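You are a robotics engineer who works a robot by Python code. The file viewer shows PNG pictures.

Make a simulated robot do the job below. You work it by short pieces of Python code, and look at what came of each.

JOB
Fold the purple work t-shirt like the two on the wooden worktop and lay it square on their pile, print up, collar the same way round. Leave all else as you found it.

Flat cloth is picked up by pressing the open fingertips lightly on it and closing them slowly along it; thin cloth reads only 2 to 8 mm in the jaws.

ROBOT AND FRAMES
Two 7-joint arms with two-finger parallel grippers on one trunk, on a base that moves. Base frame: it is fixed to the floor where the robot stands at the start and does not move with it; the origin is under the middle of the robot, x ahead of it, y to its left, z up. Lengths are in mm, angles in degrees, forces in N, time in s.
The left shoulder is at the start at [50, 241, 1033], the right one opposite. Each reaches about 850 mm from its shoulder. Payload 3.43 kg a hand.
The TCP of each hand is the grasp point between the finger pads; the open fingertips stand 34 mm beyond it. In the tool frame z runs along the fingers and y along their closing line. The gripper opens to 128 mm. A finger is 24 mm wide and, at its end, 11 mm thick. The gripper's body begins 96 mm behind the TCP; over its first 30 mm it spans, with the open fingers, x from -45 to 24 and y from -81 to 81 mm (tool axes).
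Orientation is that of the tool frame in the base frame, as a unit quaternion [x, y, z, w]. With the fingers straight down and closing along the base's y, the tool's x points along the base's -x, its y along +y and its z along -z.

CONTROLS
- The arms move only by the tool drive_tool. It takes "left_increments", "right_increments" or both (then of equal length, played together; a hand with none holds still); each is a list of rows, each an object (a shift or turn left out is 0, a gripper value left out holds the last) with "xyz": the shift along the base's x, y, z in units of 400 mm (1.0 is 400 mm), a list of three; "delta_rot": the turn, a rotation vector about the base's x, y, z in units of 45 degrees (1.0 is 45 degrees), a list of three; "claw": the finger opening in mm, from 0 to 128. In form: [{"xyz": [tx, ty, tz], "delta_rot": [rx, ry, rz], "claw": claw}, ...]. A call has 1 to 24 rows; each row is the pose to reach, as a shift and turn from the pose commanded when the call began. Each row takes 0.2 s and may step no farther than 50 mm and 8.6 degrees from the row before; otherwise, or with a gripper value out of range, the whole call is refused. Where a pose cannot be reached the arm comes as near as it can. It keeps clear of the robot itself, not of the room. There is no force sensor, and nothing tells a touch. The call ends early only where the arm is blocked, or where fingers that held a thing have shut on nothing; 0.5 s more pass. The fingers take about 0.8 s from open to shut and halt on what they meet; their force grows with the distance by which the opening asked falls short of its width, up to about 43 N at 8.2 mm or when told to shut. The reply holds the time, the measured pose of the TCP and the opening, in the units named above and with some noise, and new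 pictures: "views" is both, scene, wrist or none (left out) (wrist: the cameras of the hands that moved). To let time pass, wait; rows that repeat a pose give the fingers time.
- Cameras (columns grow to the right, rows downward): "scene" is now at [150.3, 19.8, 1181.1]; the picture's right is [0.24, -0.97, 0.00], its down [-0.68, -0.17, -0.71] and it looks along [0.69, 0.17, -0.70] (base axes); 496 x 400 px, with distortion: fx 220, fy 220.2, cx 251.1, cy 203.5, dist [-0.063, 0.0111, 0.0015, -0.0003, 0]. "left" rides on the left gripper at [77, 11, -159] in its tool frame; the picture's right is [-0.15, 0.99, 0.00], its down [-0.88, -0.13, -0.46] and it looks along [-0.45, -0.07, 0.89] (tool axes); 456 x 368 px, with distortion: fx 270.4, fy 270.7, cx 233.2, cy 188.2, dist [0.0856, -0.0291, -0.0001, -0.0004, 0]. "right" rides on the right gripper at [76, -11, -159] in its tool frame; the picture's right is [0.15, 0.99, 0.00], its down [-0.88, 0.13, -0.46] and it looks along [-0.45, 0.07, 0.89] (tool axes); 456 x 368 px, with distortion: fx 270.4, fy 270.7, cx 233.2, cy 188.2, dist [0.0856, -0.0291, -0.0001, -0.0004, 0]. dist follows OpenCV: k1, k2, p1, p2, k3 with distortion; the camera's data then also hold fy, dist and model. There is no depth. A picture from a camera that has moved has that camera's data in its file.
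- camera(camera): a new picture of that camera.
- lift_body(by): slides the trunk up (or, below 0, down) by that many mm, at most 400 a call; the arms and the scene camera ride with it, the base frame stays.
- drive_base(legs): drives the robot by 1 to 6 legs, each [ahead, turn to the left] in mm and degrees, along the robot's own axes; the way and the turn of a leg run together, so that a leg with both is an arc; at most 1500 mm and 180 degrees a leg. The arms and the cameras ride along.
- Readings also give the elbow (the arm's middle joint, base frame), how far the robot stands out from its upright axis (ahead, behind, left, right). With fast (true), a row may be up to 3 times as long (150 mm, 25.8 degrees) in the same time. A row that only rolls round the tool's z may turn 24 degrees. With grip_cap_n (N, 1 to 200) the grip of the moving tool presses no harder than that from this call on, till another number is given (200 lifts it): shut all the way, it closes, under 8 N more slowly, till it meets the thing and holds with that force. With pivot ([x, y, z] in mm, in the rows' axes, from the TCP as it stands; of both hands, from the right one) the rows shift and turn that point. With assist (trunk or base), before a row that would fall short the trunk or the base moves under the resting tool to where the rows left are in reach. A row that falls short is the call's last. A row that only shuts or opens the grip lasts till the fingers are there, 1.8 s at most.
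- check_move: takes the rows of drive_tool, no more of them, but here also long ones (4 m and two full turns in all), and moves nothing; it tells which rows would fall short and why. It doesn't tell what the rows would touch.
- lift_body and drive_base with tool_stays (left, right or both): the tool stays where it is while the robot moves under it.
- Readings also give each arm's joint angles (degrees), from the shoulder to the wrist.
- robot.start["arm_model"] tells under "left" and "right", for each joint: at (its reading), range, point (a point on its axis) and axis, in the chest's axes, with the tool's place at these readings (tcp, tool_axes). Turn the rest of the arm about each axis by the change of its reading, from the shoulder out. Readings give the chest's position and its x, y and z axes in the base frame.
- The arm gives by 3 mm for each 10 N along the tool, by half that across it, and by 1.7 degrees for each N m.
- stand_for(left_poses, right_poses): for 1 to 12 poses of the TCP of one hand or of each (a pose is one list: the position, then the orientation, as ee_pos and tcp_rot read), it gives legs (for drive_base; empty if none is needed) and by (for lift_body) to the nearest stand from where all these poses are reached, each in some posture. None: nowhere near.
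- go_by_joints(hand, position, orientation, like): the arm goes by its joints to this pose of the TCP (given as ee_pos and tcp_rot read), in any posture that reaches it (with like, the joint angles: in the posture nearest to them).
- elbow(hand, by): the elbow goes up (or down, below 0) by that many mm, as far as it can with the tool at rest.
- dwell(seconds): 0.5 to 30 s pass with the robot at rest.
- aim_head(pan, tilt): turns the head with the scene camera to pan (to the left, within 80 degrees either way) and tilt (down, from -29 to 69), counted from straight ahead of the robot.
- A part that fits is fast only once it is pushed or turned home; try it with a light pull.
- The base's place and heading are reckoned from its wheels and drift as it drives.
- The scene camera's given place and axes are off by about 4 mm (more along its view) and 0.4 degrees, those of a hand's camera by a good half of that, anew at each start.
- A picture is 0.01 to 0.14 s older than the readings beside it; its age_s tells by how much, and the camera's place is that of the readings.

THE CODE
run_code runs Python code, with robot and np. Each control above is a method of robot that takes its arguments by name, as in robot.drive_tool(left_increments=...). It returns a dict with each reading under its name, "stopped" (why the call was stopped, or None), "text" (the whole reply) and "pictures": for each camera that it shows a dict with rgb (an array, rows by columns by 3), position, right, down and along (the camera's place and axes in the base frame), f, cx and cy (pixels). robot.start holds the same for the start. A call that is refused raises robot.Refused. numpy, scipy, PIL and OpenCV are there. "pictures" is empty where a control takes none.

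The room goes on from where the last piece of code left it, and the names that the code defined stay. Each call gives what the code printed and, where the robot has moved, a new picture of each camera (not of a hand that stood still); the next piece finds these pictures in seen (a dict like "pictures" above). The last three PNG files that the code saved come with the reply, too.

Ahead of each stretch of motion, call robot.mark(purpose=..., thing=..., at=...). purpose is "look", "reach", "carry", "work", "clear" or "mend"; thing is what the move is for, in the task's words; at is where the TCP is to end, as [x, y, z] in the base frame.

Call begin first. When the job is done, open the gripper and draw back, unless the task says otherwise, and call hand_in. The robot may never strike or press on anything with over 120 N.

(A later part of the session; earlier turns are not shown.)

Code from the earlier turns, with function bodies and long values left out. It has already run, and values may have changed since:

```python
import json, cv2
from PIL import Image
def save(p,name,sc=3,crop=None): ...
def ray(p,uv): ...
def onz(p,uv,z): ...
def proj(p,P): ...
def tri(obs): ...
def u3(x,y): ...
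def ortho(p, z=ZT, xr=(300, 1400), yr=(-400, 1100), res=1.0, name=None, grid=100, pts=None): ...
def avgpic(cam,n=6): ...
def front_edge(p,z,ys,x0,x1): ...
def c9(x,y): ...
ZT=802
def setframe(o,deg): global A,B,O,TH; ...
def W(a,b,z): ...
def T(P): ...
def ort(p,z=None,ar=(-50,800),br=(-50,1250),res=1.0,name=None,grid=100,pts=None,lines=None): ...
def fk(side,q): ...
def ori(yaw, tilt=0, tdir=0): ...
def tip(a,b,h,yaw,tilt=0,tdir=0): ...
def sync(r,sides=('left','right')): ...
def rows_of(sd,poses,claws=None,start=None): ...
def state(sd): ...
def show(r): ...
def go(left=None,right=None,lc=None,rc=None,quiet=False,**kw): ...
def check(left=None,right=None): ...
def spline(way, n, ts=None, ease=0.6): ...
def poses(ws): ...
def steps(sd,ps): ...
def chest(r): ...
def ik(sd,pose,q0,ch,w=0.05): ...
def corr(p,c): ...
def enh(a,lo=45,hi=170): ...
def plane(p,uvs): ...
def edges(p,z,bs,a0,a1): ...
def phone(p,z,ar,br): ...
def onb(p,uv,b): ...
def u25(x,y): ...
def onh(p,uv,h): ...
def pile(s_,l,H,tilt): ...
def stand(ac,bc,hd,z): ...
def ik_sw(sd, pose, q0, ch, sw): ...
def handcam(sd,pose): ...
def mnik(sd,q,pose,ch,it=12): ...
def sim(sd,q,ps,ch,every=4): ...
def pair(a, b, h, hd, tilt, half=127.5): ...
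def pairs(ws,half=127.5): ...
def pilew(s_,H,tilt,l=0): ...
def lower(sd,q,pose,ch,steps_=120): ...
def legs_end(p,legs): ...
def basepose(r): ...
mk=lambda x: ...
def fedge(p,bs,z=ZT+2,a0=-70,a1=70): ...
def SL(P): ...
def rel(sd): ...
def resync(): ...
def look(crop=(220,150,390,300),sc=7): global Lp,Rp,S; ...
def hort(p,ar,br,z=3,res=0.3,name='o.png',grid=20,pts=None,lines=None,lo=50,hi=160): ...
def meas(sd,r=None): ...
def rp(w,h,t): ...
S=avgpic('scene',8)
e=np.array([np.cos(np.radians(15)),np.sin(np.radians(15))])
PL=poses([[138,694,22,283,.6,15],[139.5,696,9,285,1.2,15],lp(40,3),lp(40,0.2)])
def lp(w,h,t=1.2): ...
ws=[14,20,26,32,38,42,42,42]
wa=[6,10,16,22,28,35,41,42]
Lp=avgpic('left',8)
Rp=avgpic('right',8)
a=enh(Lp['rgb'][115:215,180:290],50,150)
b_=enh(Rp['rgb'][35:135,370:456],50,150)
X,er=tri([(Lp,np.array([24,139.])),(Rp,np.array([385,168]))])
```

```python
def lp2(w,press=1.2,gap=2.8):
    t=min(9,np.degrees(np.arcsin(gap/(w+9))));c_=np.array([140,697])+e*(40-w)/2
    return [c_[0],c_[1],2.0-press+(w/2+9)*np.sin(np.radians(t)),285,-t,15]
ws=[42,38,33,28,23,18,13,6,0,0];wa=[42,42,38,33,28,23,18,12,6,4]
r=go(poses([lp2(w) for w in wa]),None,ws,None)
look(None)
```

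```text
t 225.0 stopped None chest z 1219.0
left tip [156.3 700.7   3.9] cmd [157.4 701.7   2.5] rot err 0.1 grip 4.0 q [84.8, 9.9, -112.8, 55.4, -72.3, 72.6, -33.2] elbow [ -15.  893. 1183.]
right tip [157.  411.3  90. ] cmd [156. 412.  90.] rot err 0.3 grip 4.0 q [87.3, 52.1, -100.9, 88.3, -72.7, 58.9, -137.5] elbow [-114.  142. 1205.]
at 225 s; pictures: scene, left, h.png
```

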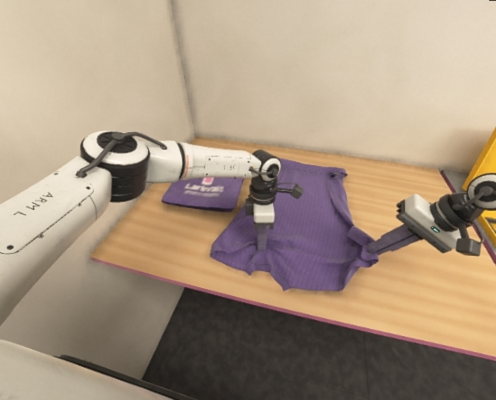

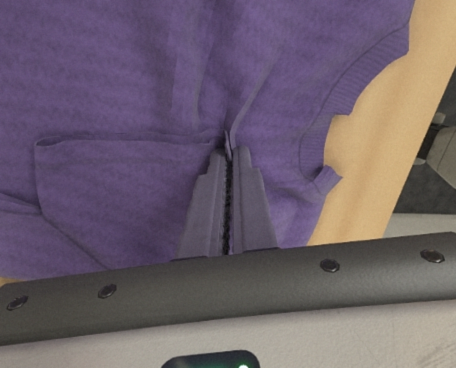

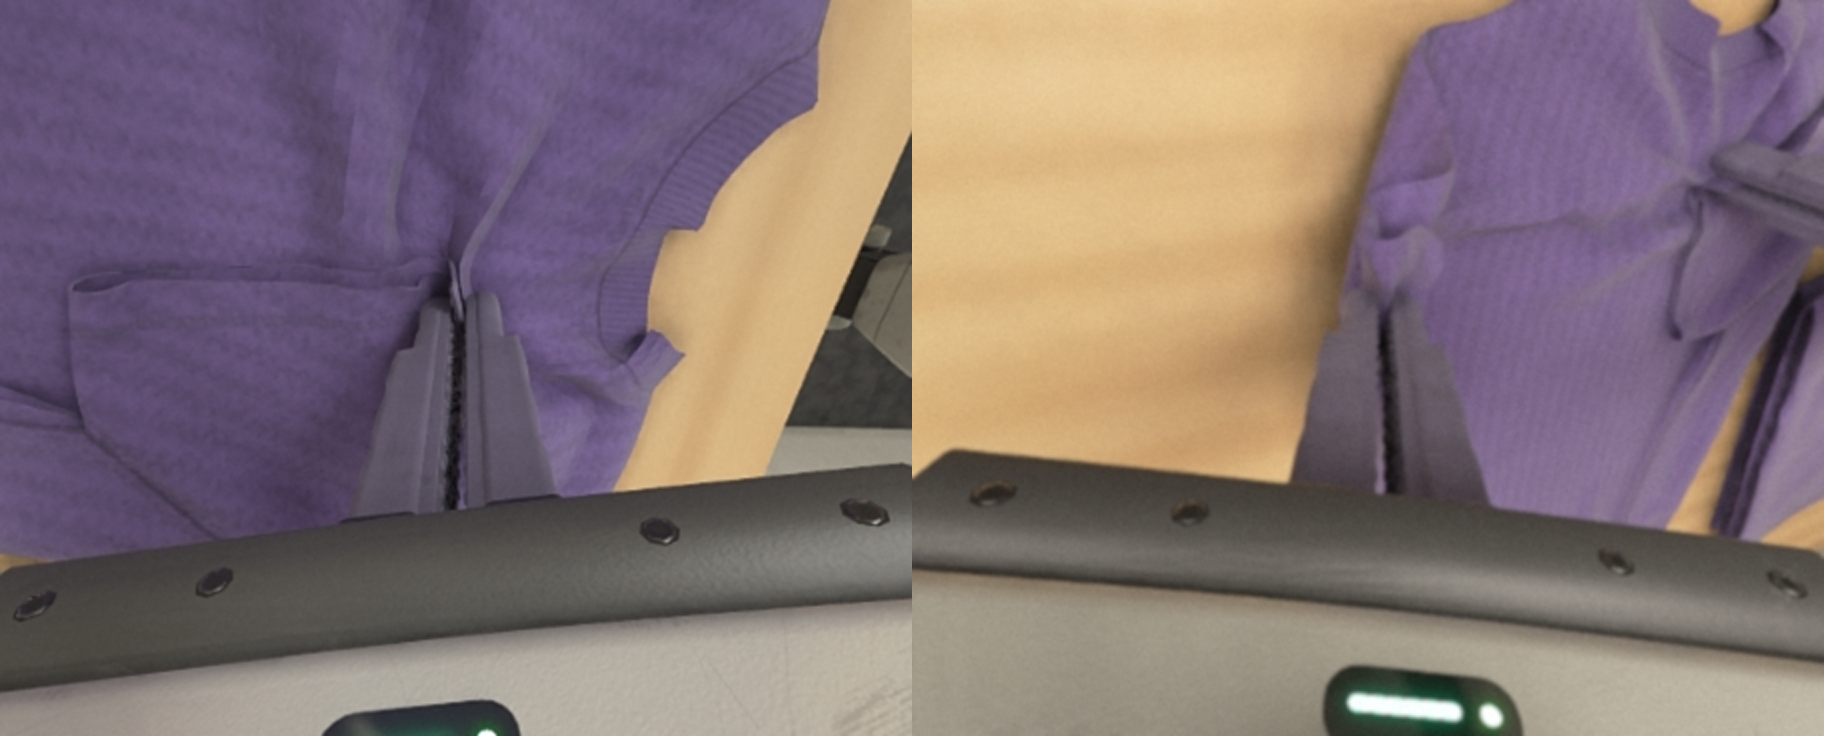

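```python
ws=[14,20,26,32,38,40,40];wa=[6,10,16,22,28,35,40]
r=go(poses([lp2(w,1.4,1.6) for w in wa]),None,ws,None,quiet=True)
L0=robot.camera(camera='left')['pictures']['left']
def lp3(w,press=1.2,gap=5.0,tmax=9):
    t=min(tmax,np.degrees(np.arcsin(gap/(w+9))));c_=np.array([140,697])+e*(40-w)/2
    st=np.sin(np.radians(t))
    h=max(2.0-press+(w/2+9)*st, 2.0+gap-w/2*st-press*(t<tmax))
    return [c_[0],c_[1],h,285,-t,15]
for w in [40,30,24,20,16,12,6,4]: print(w,np.round(lp3(w),1))
r=go(poses([lp3(w) for w in [40,40,36,31,26,22]]),None,[40,36,31,26,22,22],None)
Lp=avgpic('left',3)
Image.fromarray(np.hstack([cv2.resize(L0['rgb'],None,fx=2,fy=2,interpolation=cv2.INTER_CUBIC),cv2.resize(Lp['rgb'],None,fx=2,fy=2,interpolation=cv2.INTER_CUBIC)])).save('h.png')
```

```text
40 [140.  697.    3.8 285.   -5.9  15. ]
30 [144.8 698.3   3.9 285.   -7.4  15. ]
24 [147.7 699.1   4.  285.   -8.7  15. ]
20 [149.7 699.6   5.4 285.   -9.   15. ]
16 [151.6 700.1   5.7 285.   -9.   15. ]
12 [153.5 700.6   6.1 285.   -9.   15. ]
6 [156.4 701.4   6.5 285.   -9.   15. ]
4 [157.4 701.7   6.7 285.   -9.   15. ]
t 229.3 stopped None chest z 1219.0
left tip [148.2 699.1   5.6] cmd [148.7 699.3   5.3] rot err 0.3 grip 21.8 q [85.4, 11.2, -112.9, 59.0, -72.8, 71.9, -30.9] elbow [ -15.  900. 1187.]
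right tip [157.1 411.4  90. ] cmd [156. 412.  90.] rot err 0.3 grip 4.0 q [87.3, 52.1, -100.9, 88.3, -72.7, 58.9, -137.5] elbow [-114.  142. 1205.]
at 229 s; pictures: scene, left, h.png
```

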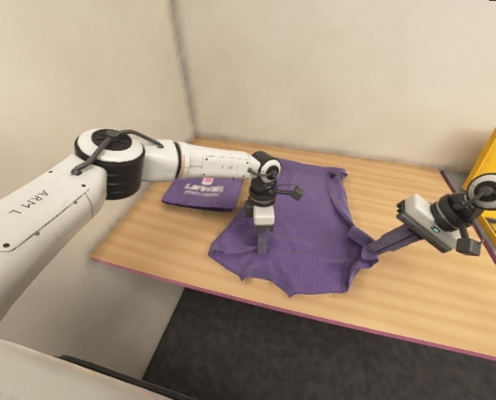

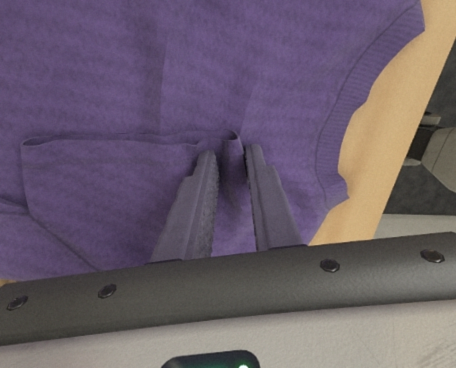

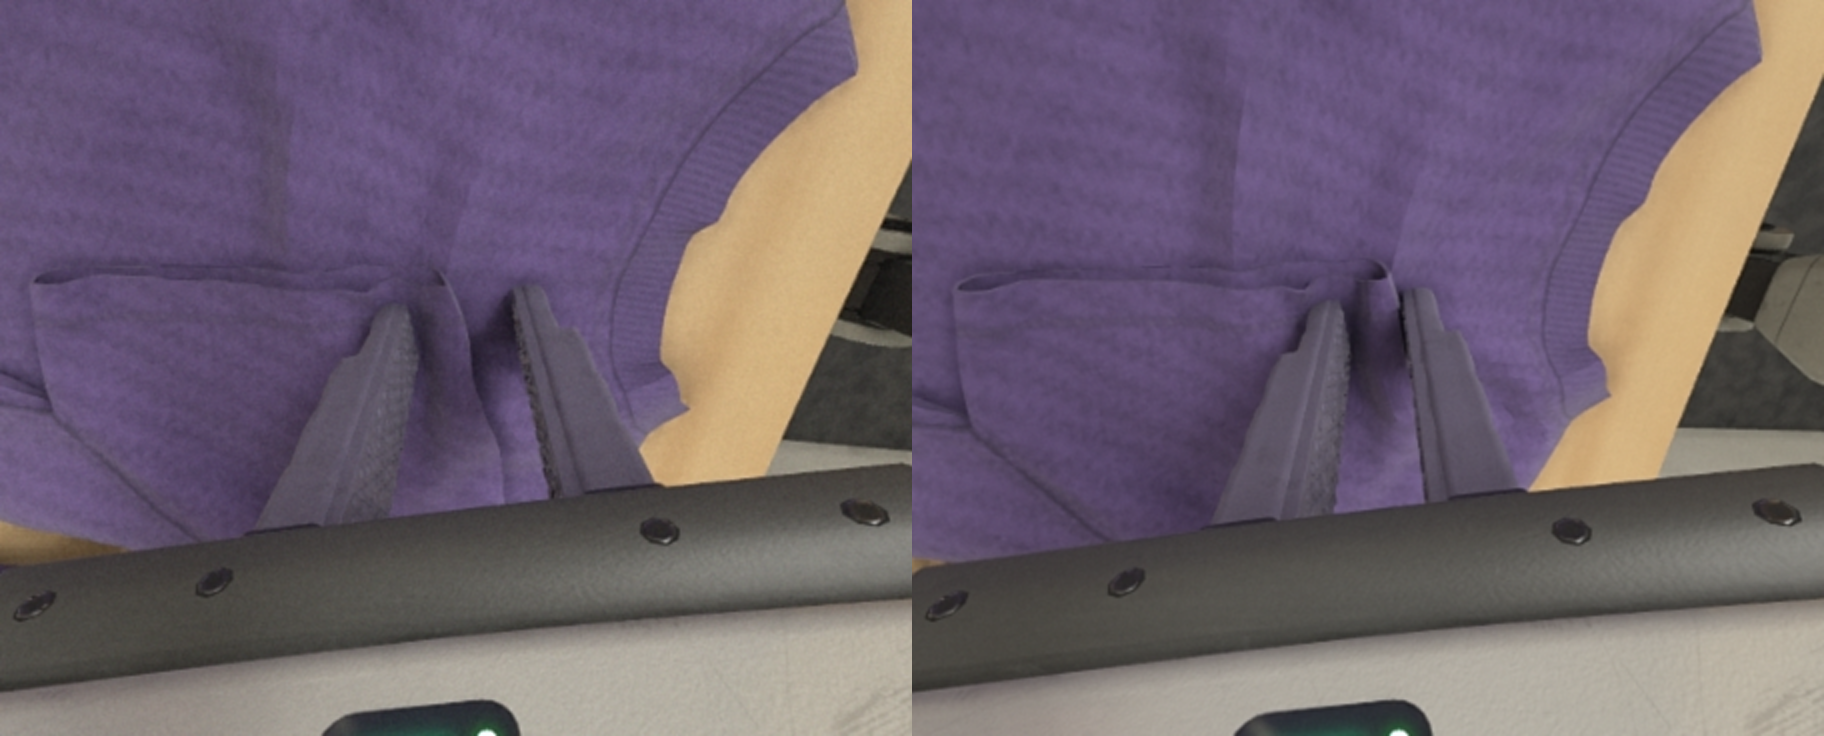

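```python
def up(w,dh): q=lp3(w);q[2]+=dh;return q
r=go(poses([up(20,.6),up(16,1),up(11,1),up(6,1),up(3,1),up(3,1)]),None,[17,12,5,0,0,0],None)
c_=state('left')
r=go(poses([[c_[0],c_[1]-1,14,285,-8,15],[c_[0]+1,c_[1]-6,26,286,-6,15]]),None)
look(None)
```

```text
t 230.6 stopped None chest z 1219.0
left tip [157.8 702.1   7.8] cmd [157.9 701.8   7.8] rot err 0.3 grip 2.4 q [85.1, 10.2, -112.4, 55.6, -72.4, 73.0, -33.1] elbow [ -15.  895. 1185.]
right tip [157.1 411.4  89.9] cmd [156. 412.  90.] rot err 0.3 grip 4.0 q [87.3, 52.1, -100.9, 88.3, -72.7, 58.9, -137.5] elbow [-114.  142. 1205.]
t 231.5 stopped None chest z 1219.0
left tip [159.6 695.9  26.3] cmd [158.9 695.8  26. ] rot err 0.2 grip 2.4 q [88.3, 11.6, -112.9, 61.9, -74.4, 71.4, -27.2] elbow [ -14.  902. 1202.]
right tip [157.2 411.4  89.8] cmd [156. 412.  90.] rot err 0.3 grip 4.0 q [87.3, 52.1, -100.9, 88.3, -72.7, 58.9, -137.6] elbow [-114.  142. 1205.]
at 232 s; pictures: scene, left, h.png
```

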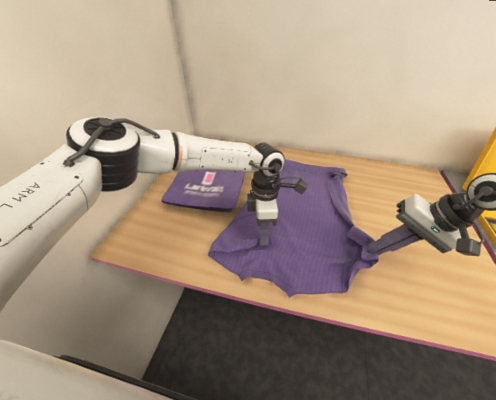

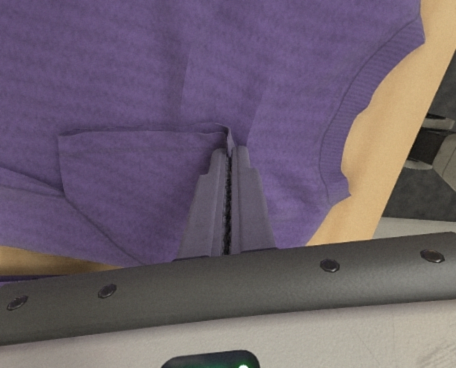

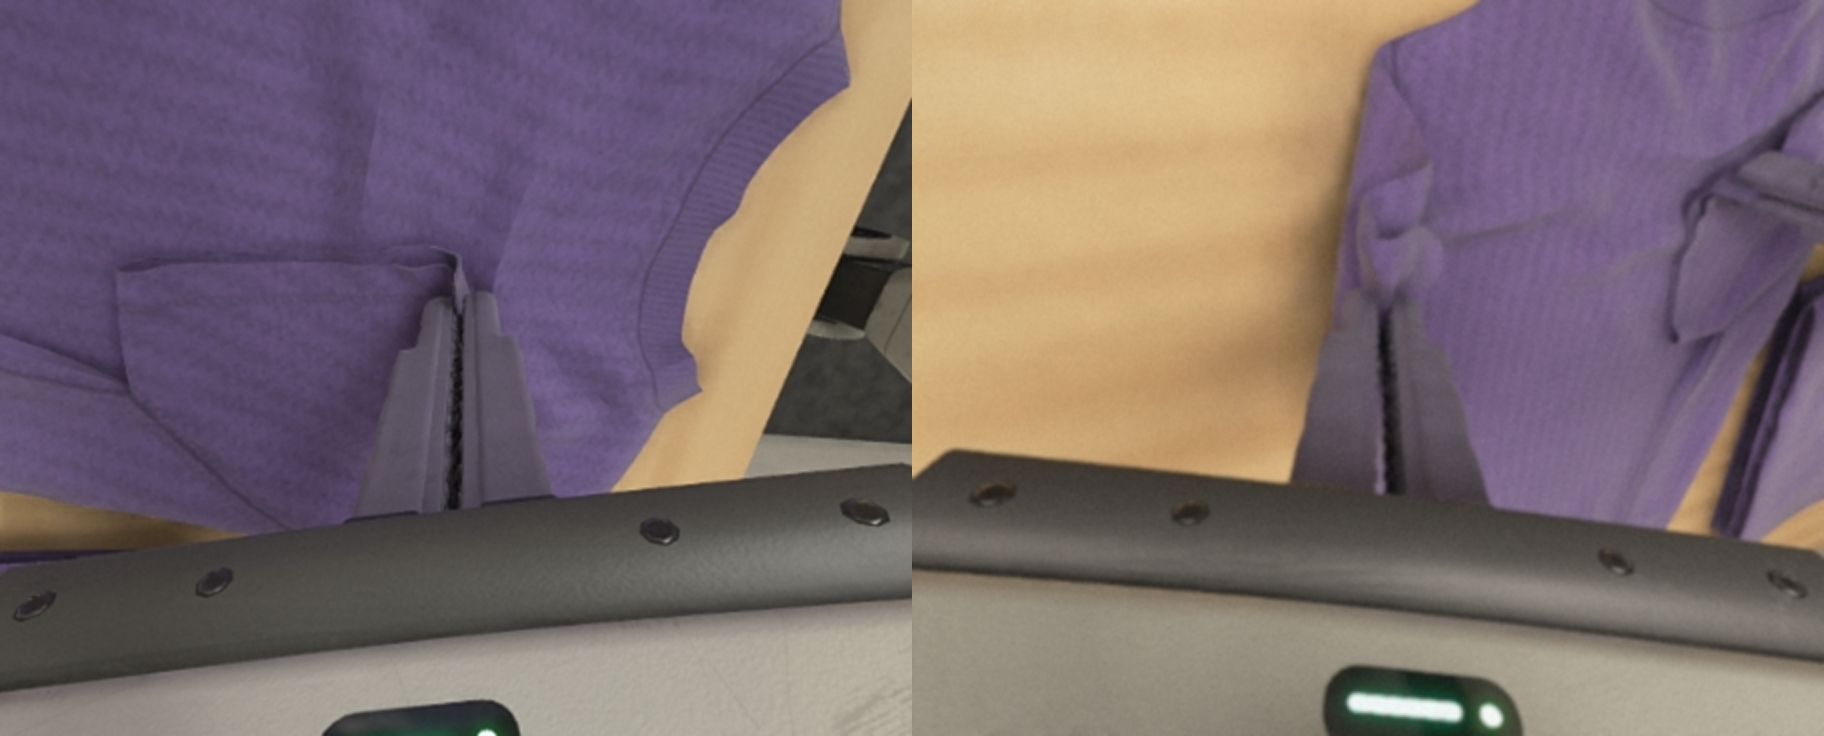

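```python
robot.mark(purpose='work',thing='left side of the purple t-shirt',at=tip(190,590,10,297)[0].tolist())
c_=state('left')
wl=spline([[*c_,286,-6,15],[172,655,40,292,-3,15],[186,600,22,297,0,15]],7)
r=go(poses(wl),None)
look((190,140,380,320),6)
ort(S,z=ZT+4,ar=(-40,720),br=(350,900),res=0.7,name='o.png',grid=50);
```

```text
t 233.5 stopped None chest z 1219.0
left tip [186.1 600.1  22.3] cmd [186. 600.  22.] rot err 0.4 grip 2.4 q [85.4, -6.8, -113.2, 43.7, -76.6, 71.0, -14.0] elbow [ -18.  803. 1187.]
right tip [157.1 411.5  89.9] cmd [156. 412.  90.] rot err 0.3 grip 4.0 q [87.3, 52.1, -100.9, 88.3, -72.7, 58.9, -137.5] elbow [-114.  142. 1205.]
at 234 s; pictures: scene, left, z.png, h.png, o.png
```

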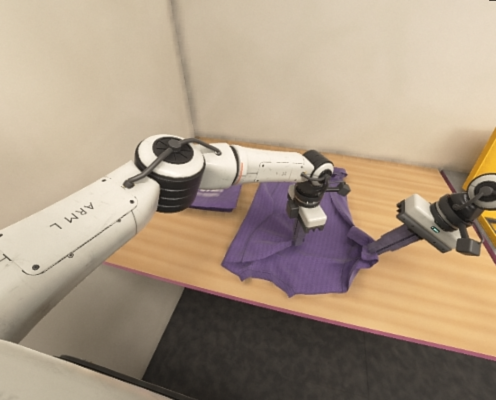

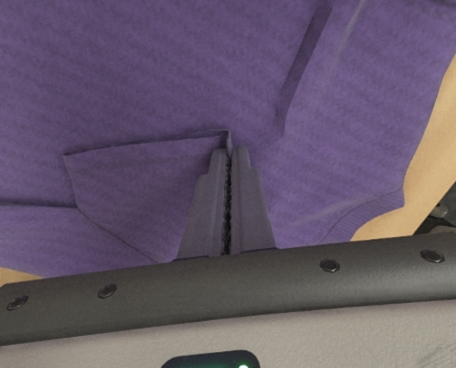

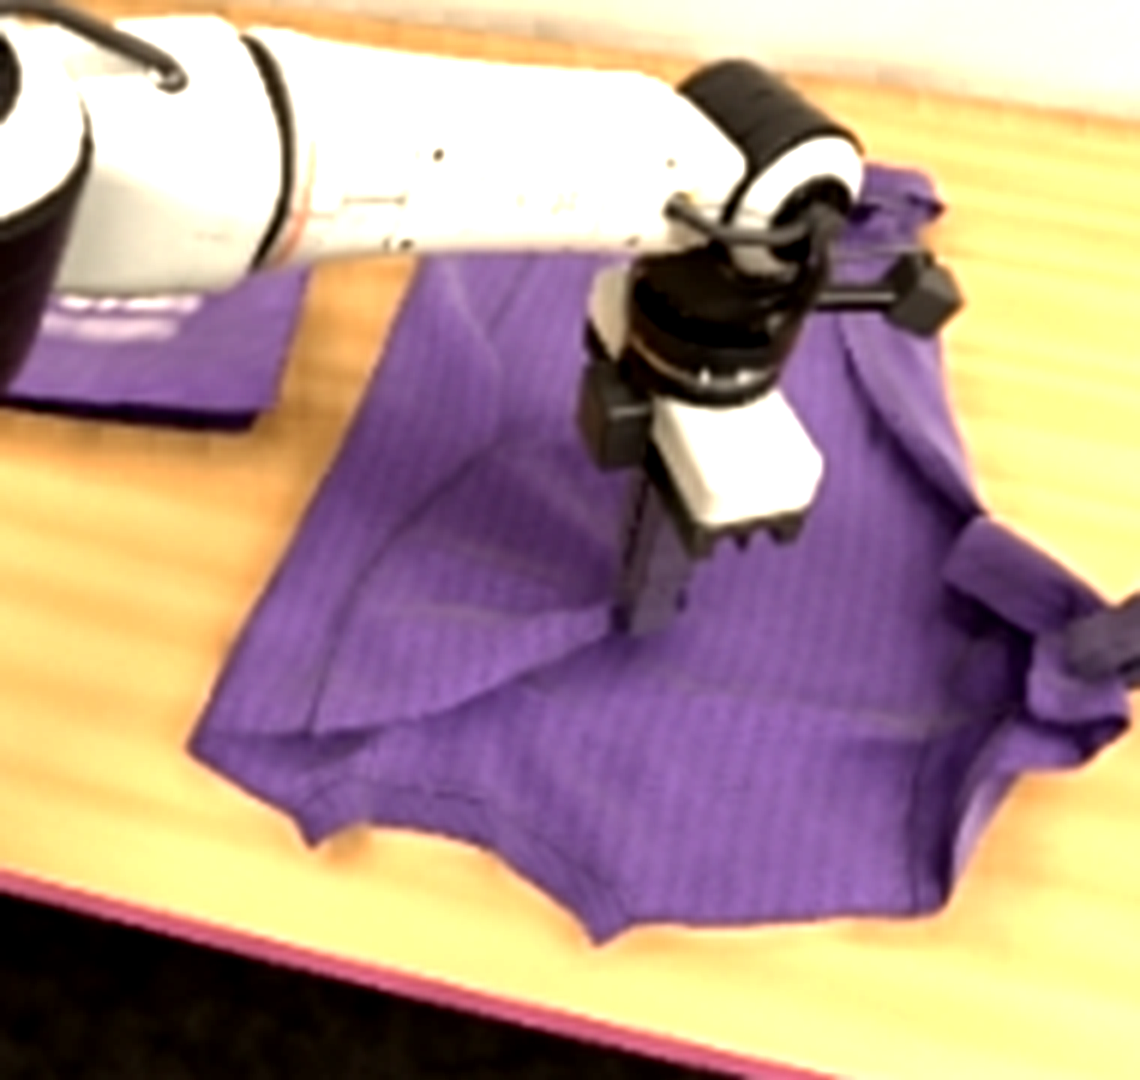

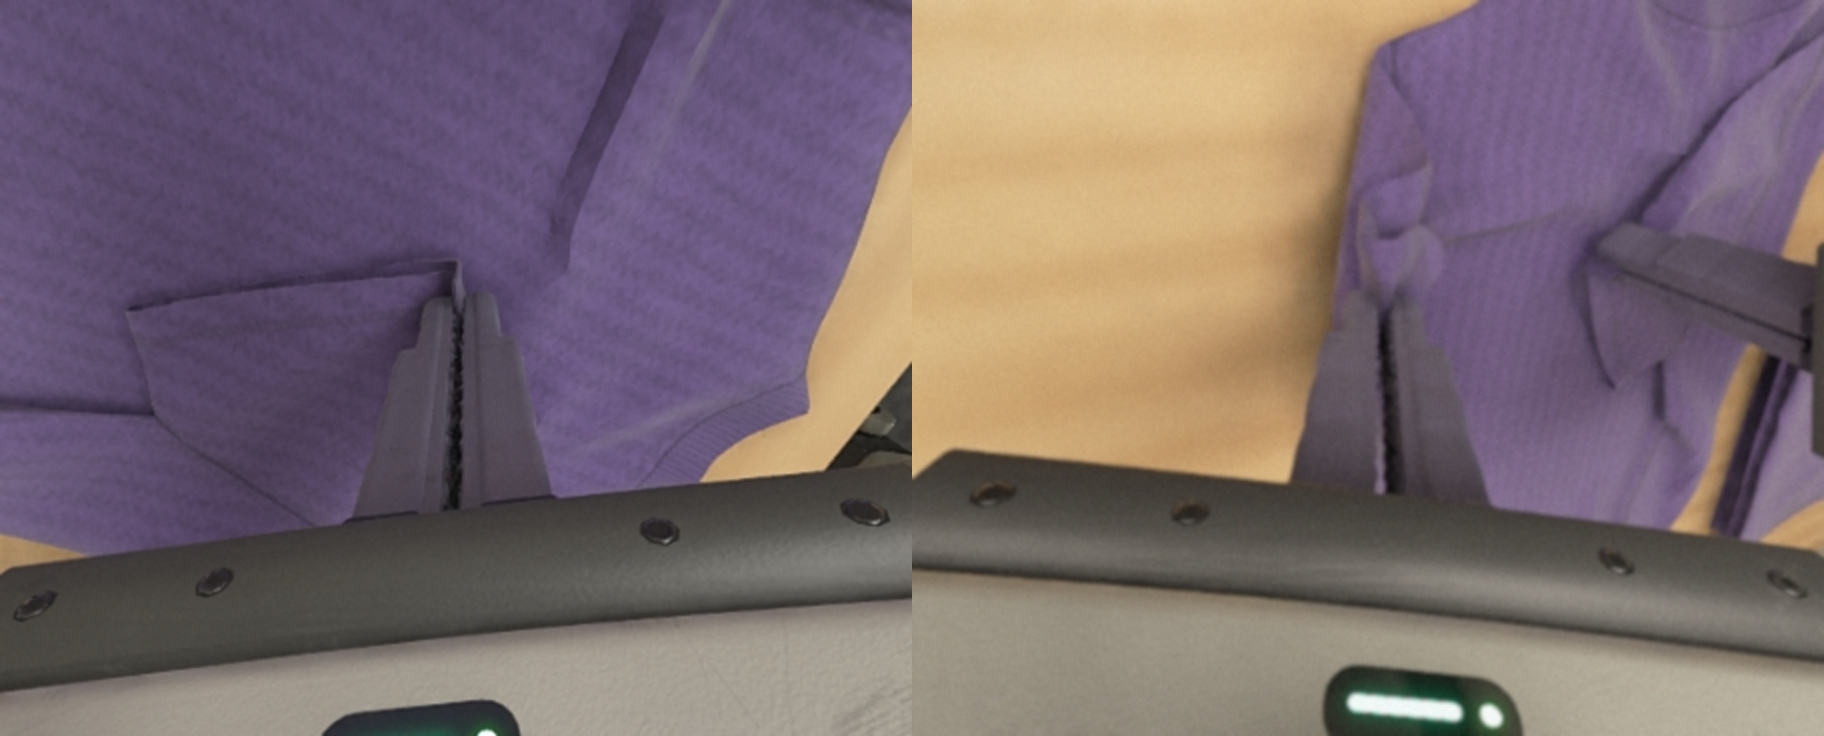

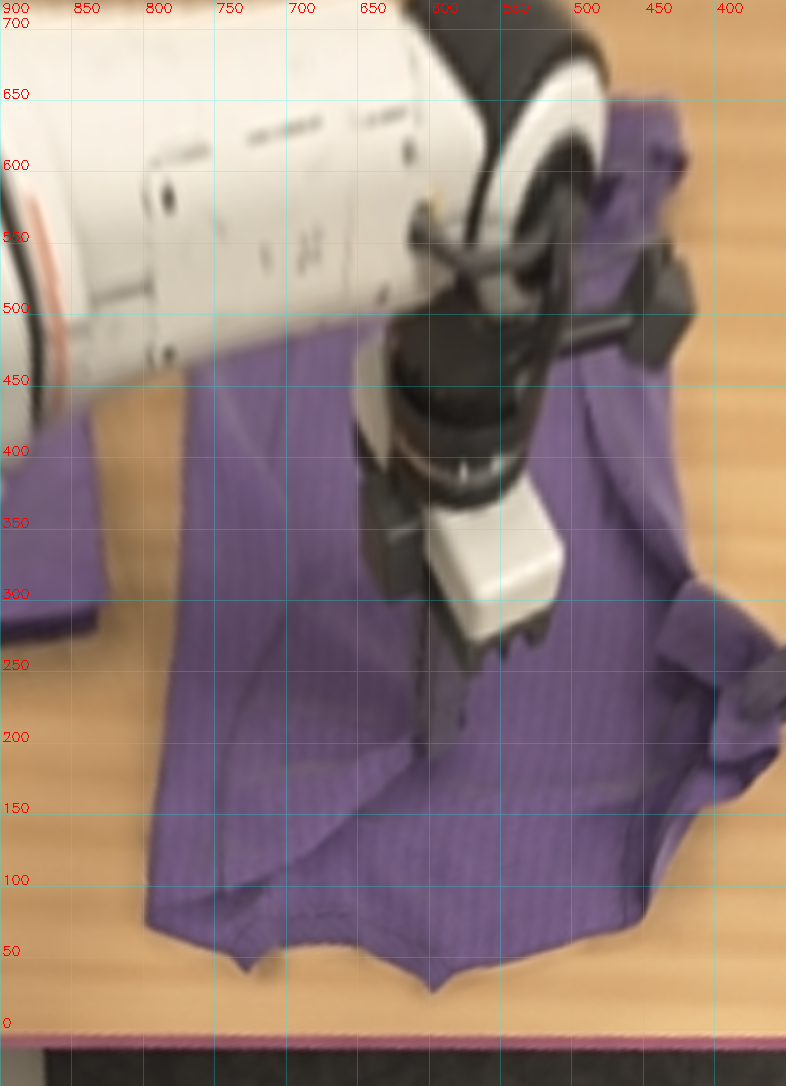

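```python
print('armpit',onh(Lp,[77,207],9),'lower corner',onh(Lp,[65,155],10),'tip',onh(Lp,[229,131],22))
print('flap edge',onh(Lp,[0,202],9),'fold',onh(Lp,[0,268],4),onh(Lp,[30,273],4))
print('neck R',onh(Lp,[404,205],3))
for uv in [(190+190/6,140+747/6),(190+313/6,140+847/6),(190+598/6,140+945/6)]: print(onh(S,uv,3))
hort(Lp,(60,420),(500,820),res=0.35,z=8);
```

```text
armpit [299. 687.   9.] lower corner [310.6 640.3  10. ] tip [196. 577.  22.]
flap edge [358.7 701.7   9. ] fold [364.5 785.3   4. ] [337.7 783.8   4. ]
neck R [ 27.6 596.7   3. ]
[ 74.  795.5   3. ]
[ 39.7 725.3   3. ]
[ 25.8 595.2   3. ]
at 234 s; pictures: o.png
```

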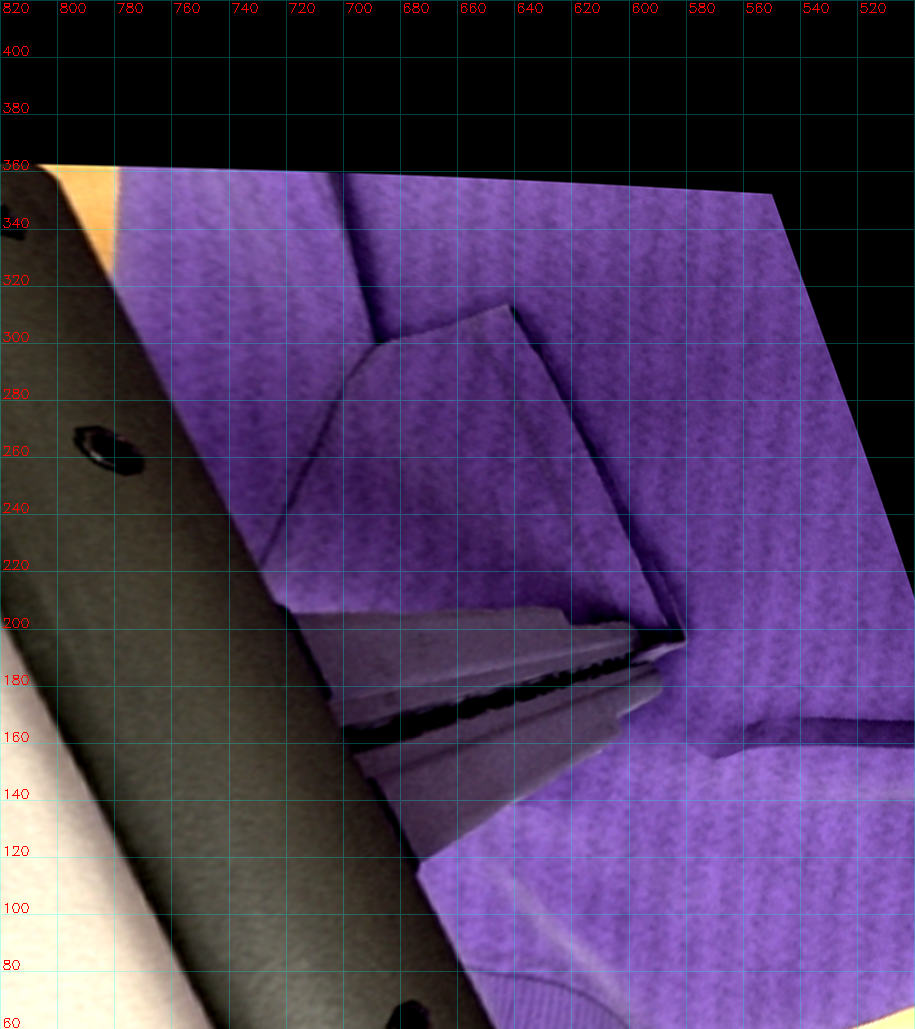

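```python
r=go(poses([[183,590,17,297,0,15],[181,581,12,297,0,15],[180,579,10.5,297,0,15]]),None,quiet=True)
robot.mark(purpose='clear',thing='left sleeve of the purple t-shirt',at=tip(170,850,90,270)[0].tolist())
f=np.array([np.cos(np.radians(27)),np.sin(np.radians(27))])
r=go(poses([[180-f[0]*k,579-f[1]*k,h,297,0,15] for k,h in [(1,11),(5,12),(11,14),(14,26)]]),None,[14,26,34,34],None,quiet=True)
L0=avgpic('left',3)
c_=state('left')
wl=spline([[*c_,297,0,0],[165,620,70,292,0,0],[160,760,95,280,0,0],[160,860,95,270,0,0]],9)
print(steps('left',poses(wl)))
r=go(poses(wl),None)
look((190,140,380,320),6)
ort(S,z=ZT+4,ar=(-40,720),br=(350,900),res=0.7,name='o.png',grid=50);
```

```text
(np.float64(47.575017293187635), np.float64(3.965647889757503))
t 238.2 stopped None chest z 1218.8
left tip [160.1 860.3  95.3] cmd [160. 860.  95.] rot err 0.2 grip 34.4 q [100.6, 38.0, -116.2, 82.8, -78.5, 71.7, -49.1] elbow [ -69. 1034. 1257.]
right tip [157.1 411.4  89.8] cmd [156. 412.  90.] rot err 0.3 grip 4.0 q [87.3, 52.1, -100.9, 88.3, -72.7, 58.9, -137.5] elbow [-114.  142. 1205.]
at 238 s; pictures: scene, left, z.png, h.png, o.png
```

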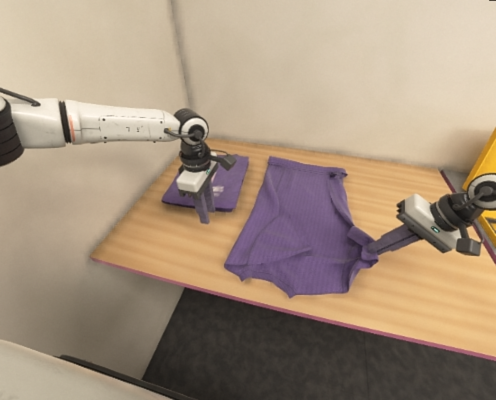

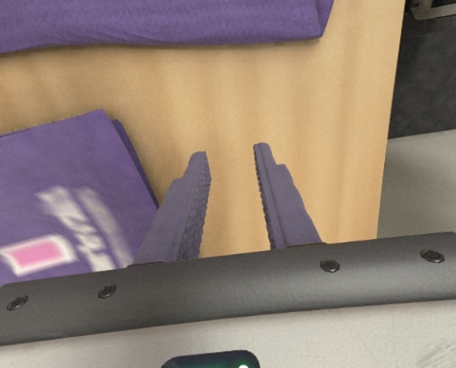

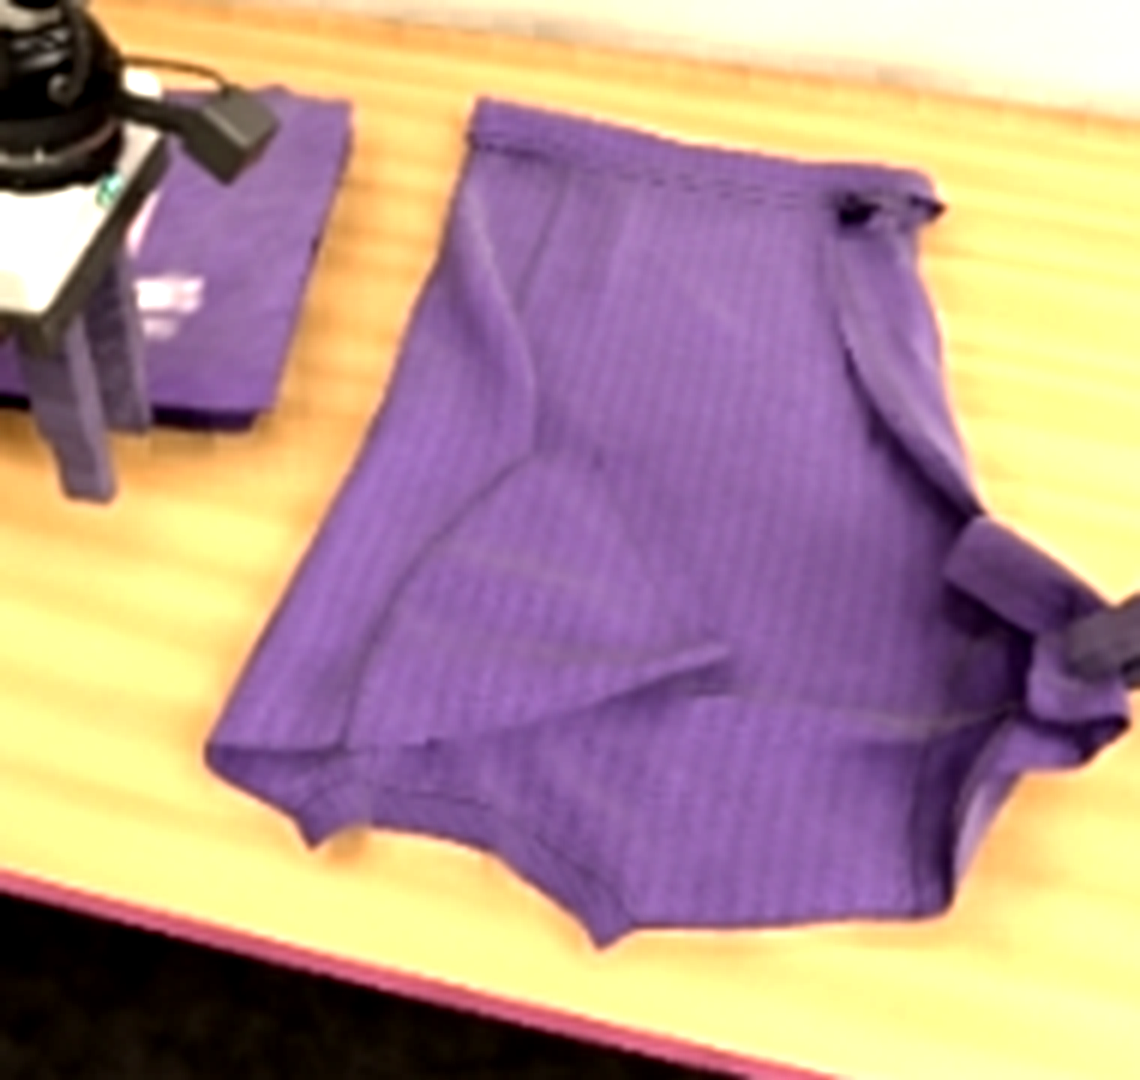

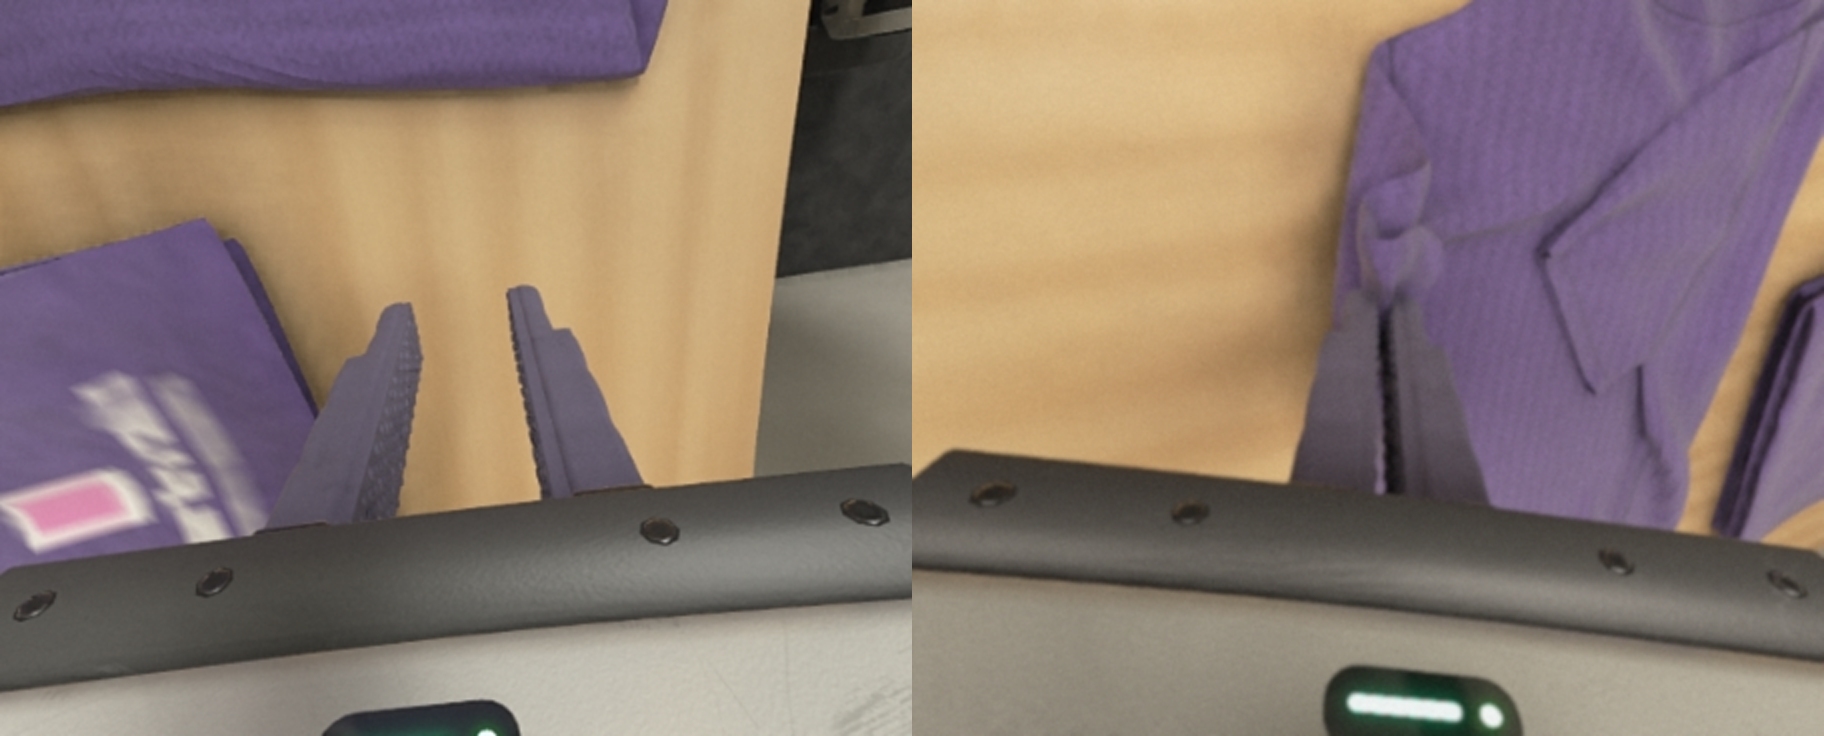

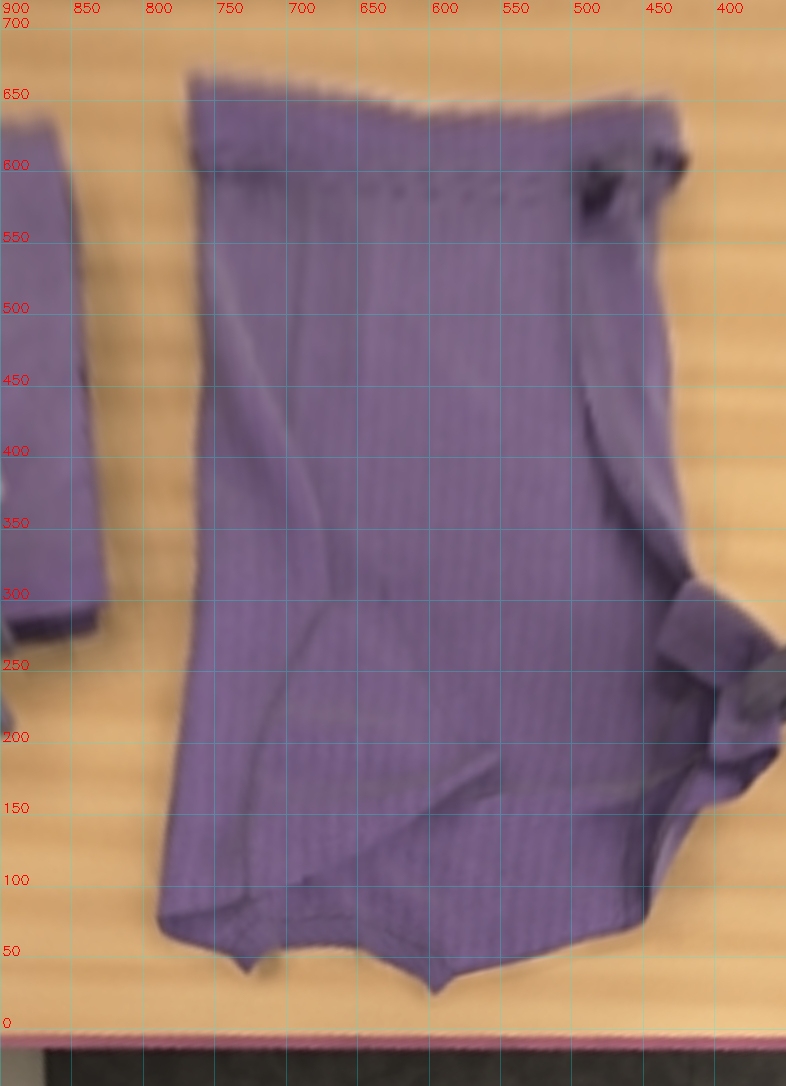

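```python
robot.mark(purpose='work',thing='right side of the purple t-shirt',at=tip(220,648,12,137)[0].tolist())
c_=state('right')
wr=spline([[*c_,167,25,77],[172,500,98,158,17,77],[195,580,72,146,8,77],[210,628,32,138,0,77]],10)
print(steps('right',poses(wr)));c=check(None,poses(wr))
r=go(None,poses(wr))
look((190,140,380,320),6)
ort(S,z=ZT+4,ar=(-40,720),br=(350,900),res=0.7,name='o.png',grid=50);
```

```text
(np.float64(34.66295597646077), np.float64(5.679645048038361))
every row is in reach
t 240.9 stopped None chest z 1218.1
left tip [160.1 859.7  95.2] cmd [160. 860.  95.] rot err 0.2 grip 34.4 q [100.7, 37.9, -116.2, 82.8, -78.5, 71.8, -48.9] elbow [ -69. 1034. 1257.]
right tip [211.1 626.9  32. ] cmd [210. 628.  32.] rot err 0.3 grip 4.0 q [83.2, -10.8, -109.2, 30.3, -77.9, 75.3, -97.0] elbow [ -22.  452. 1176.]
at 242 s; pictures: scene, right, z.png, h.png, o.png
```

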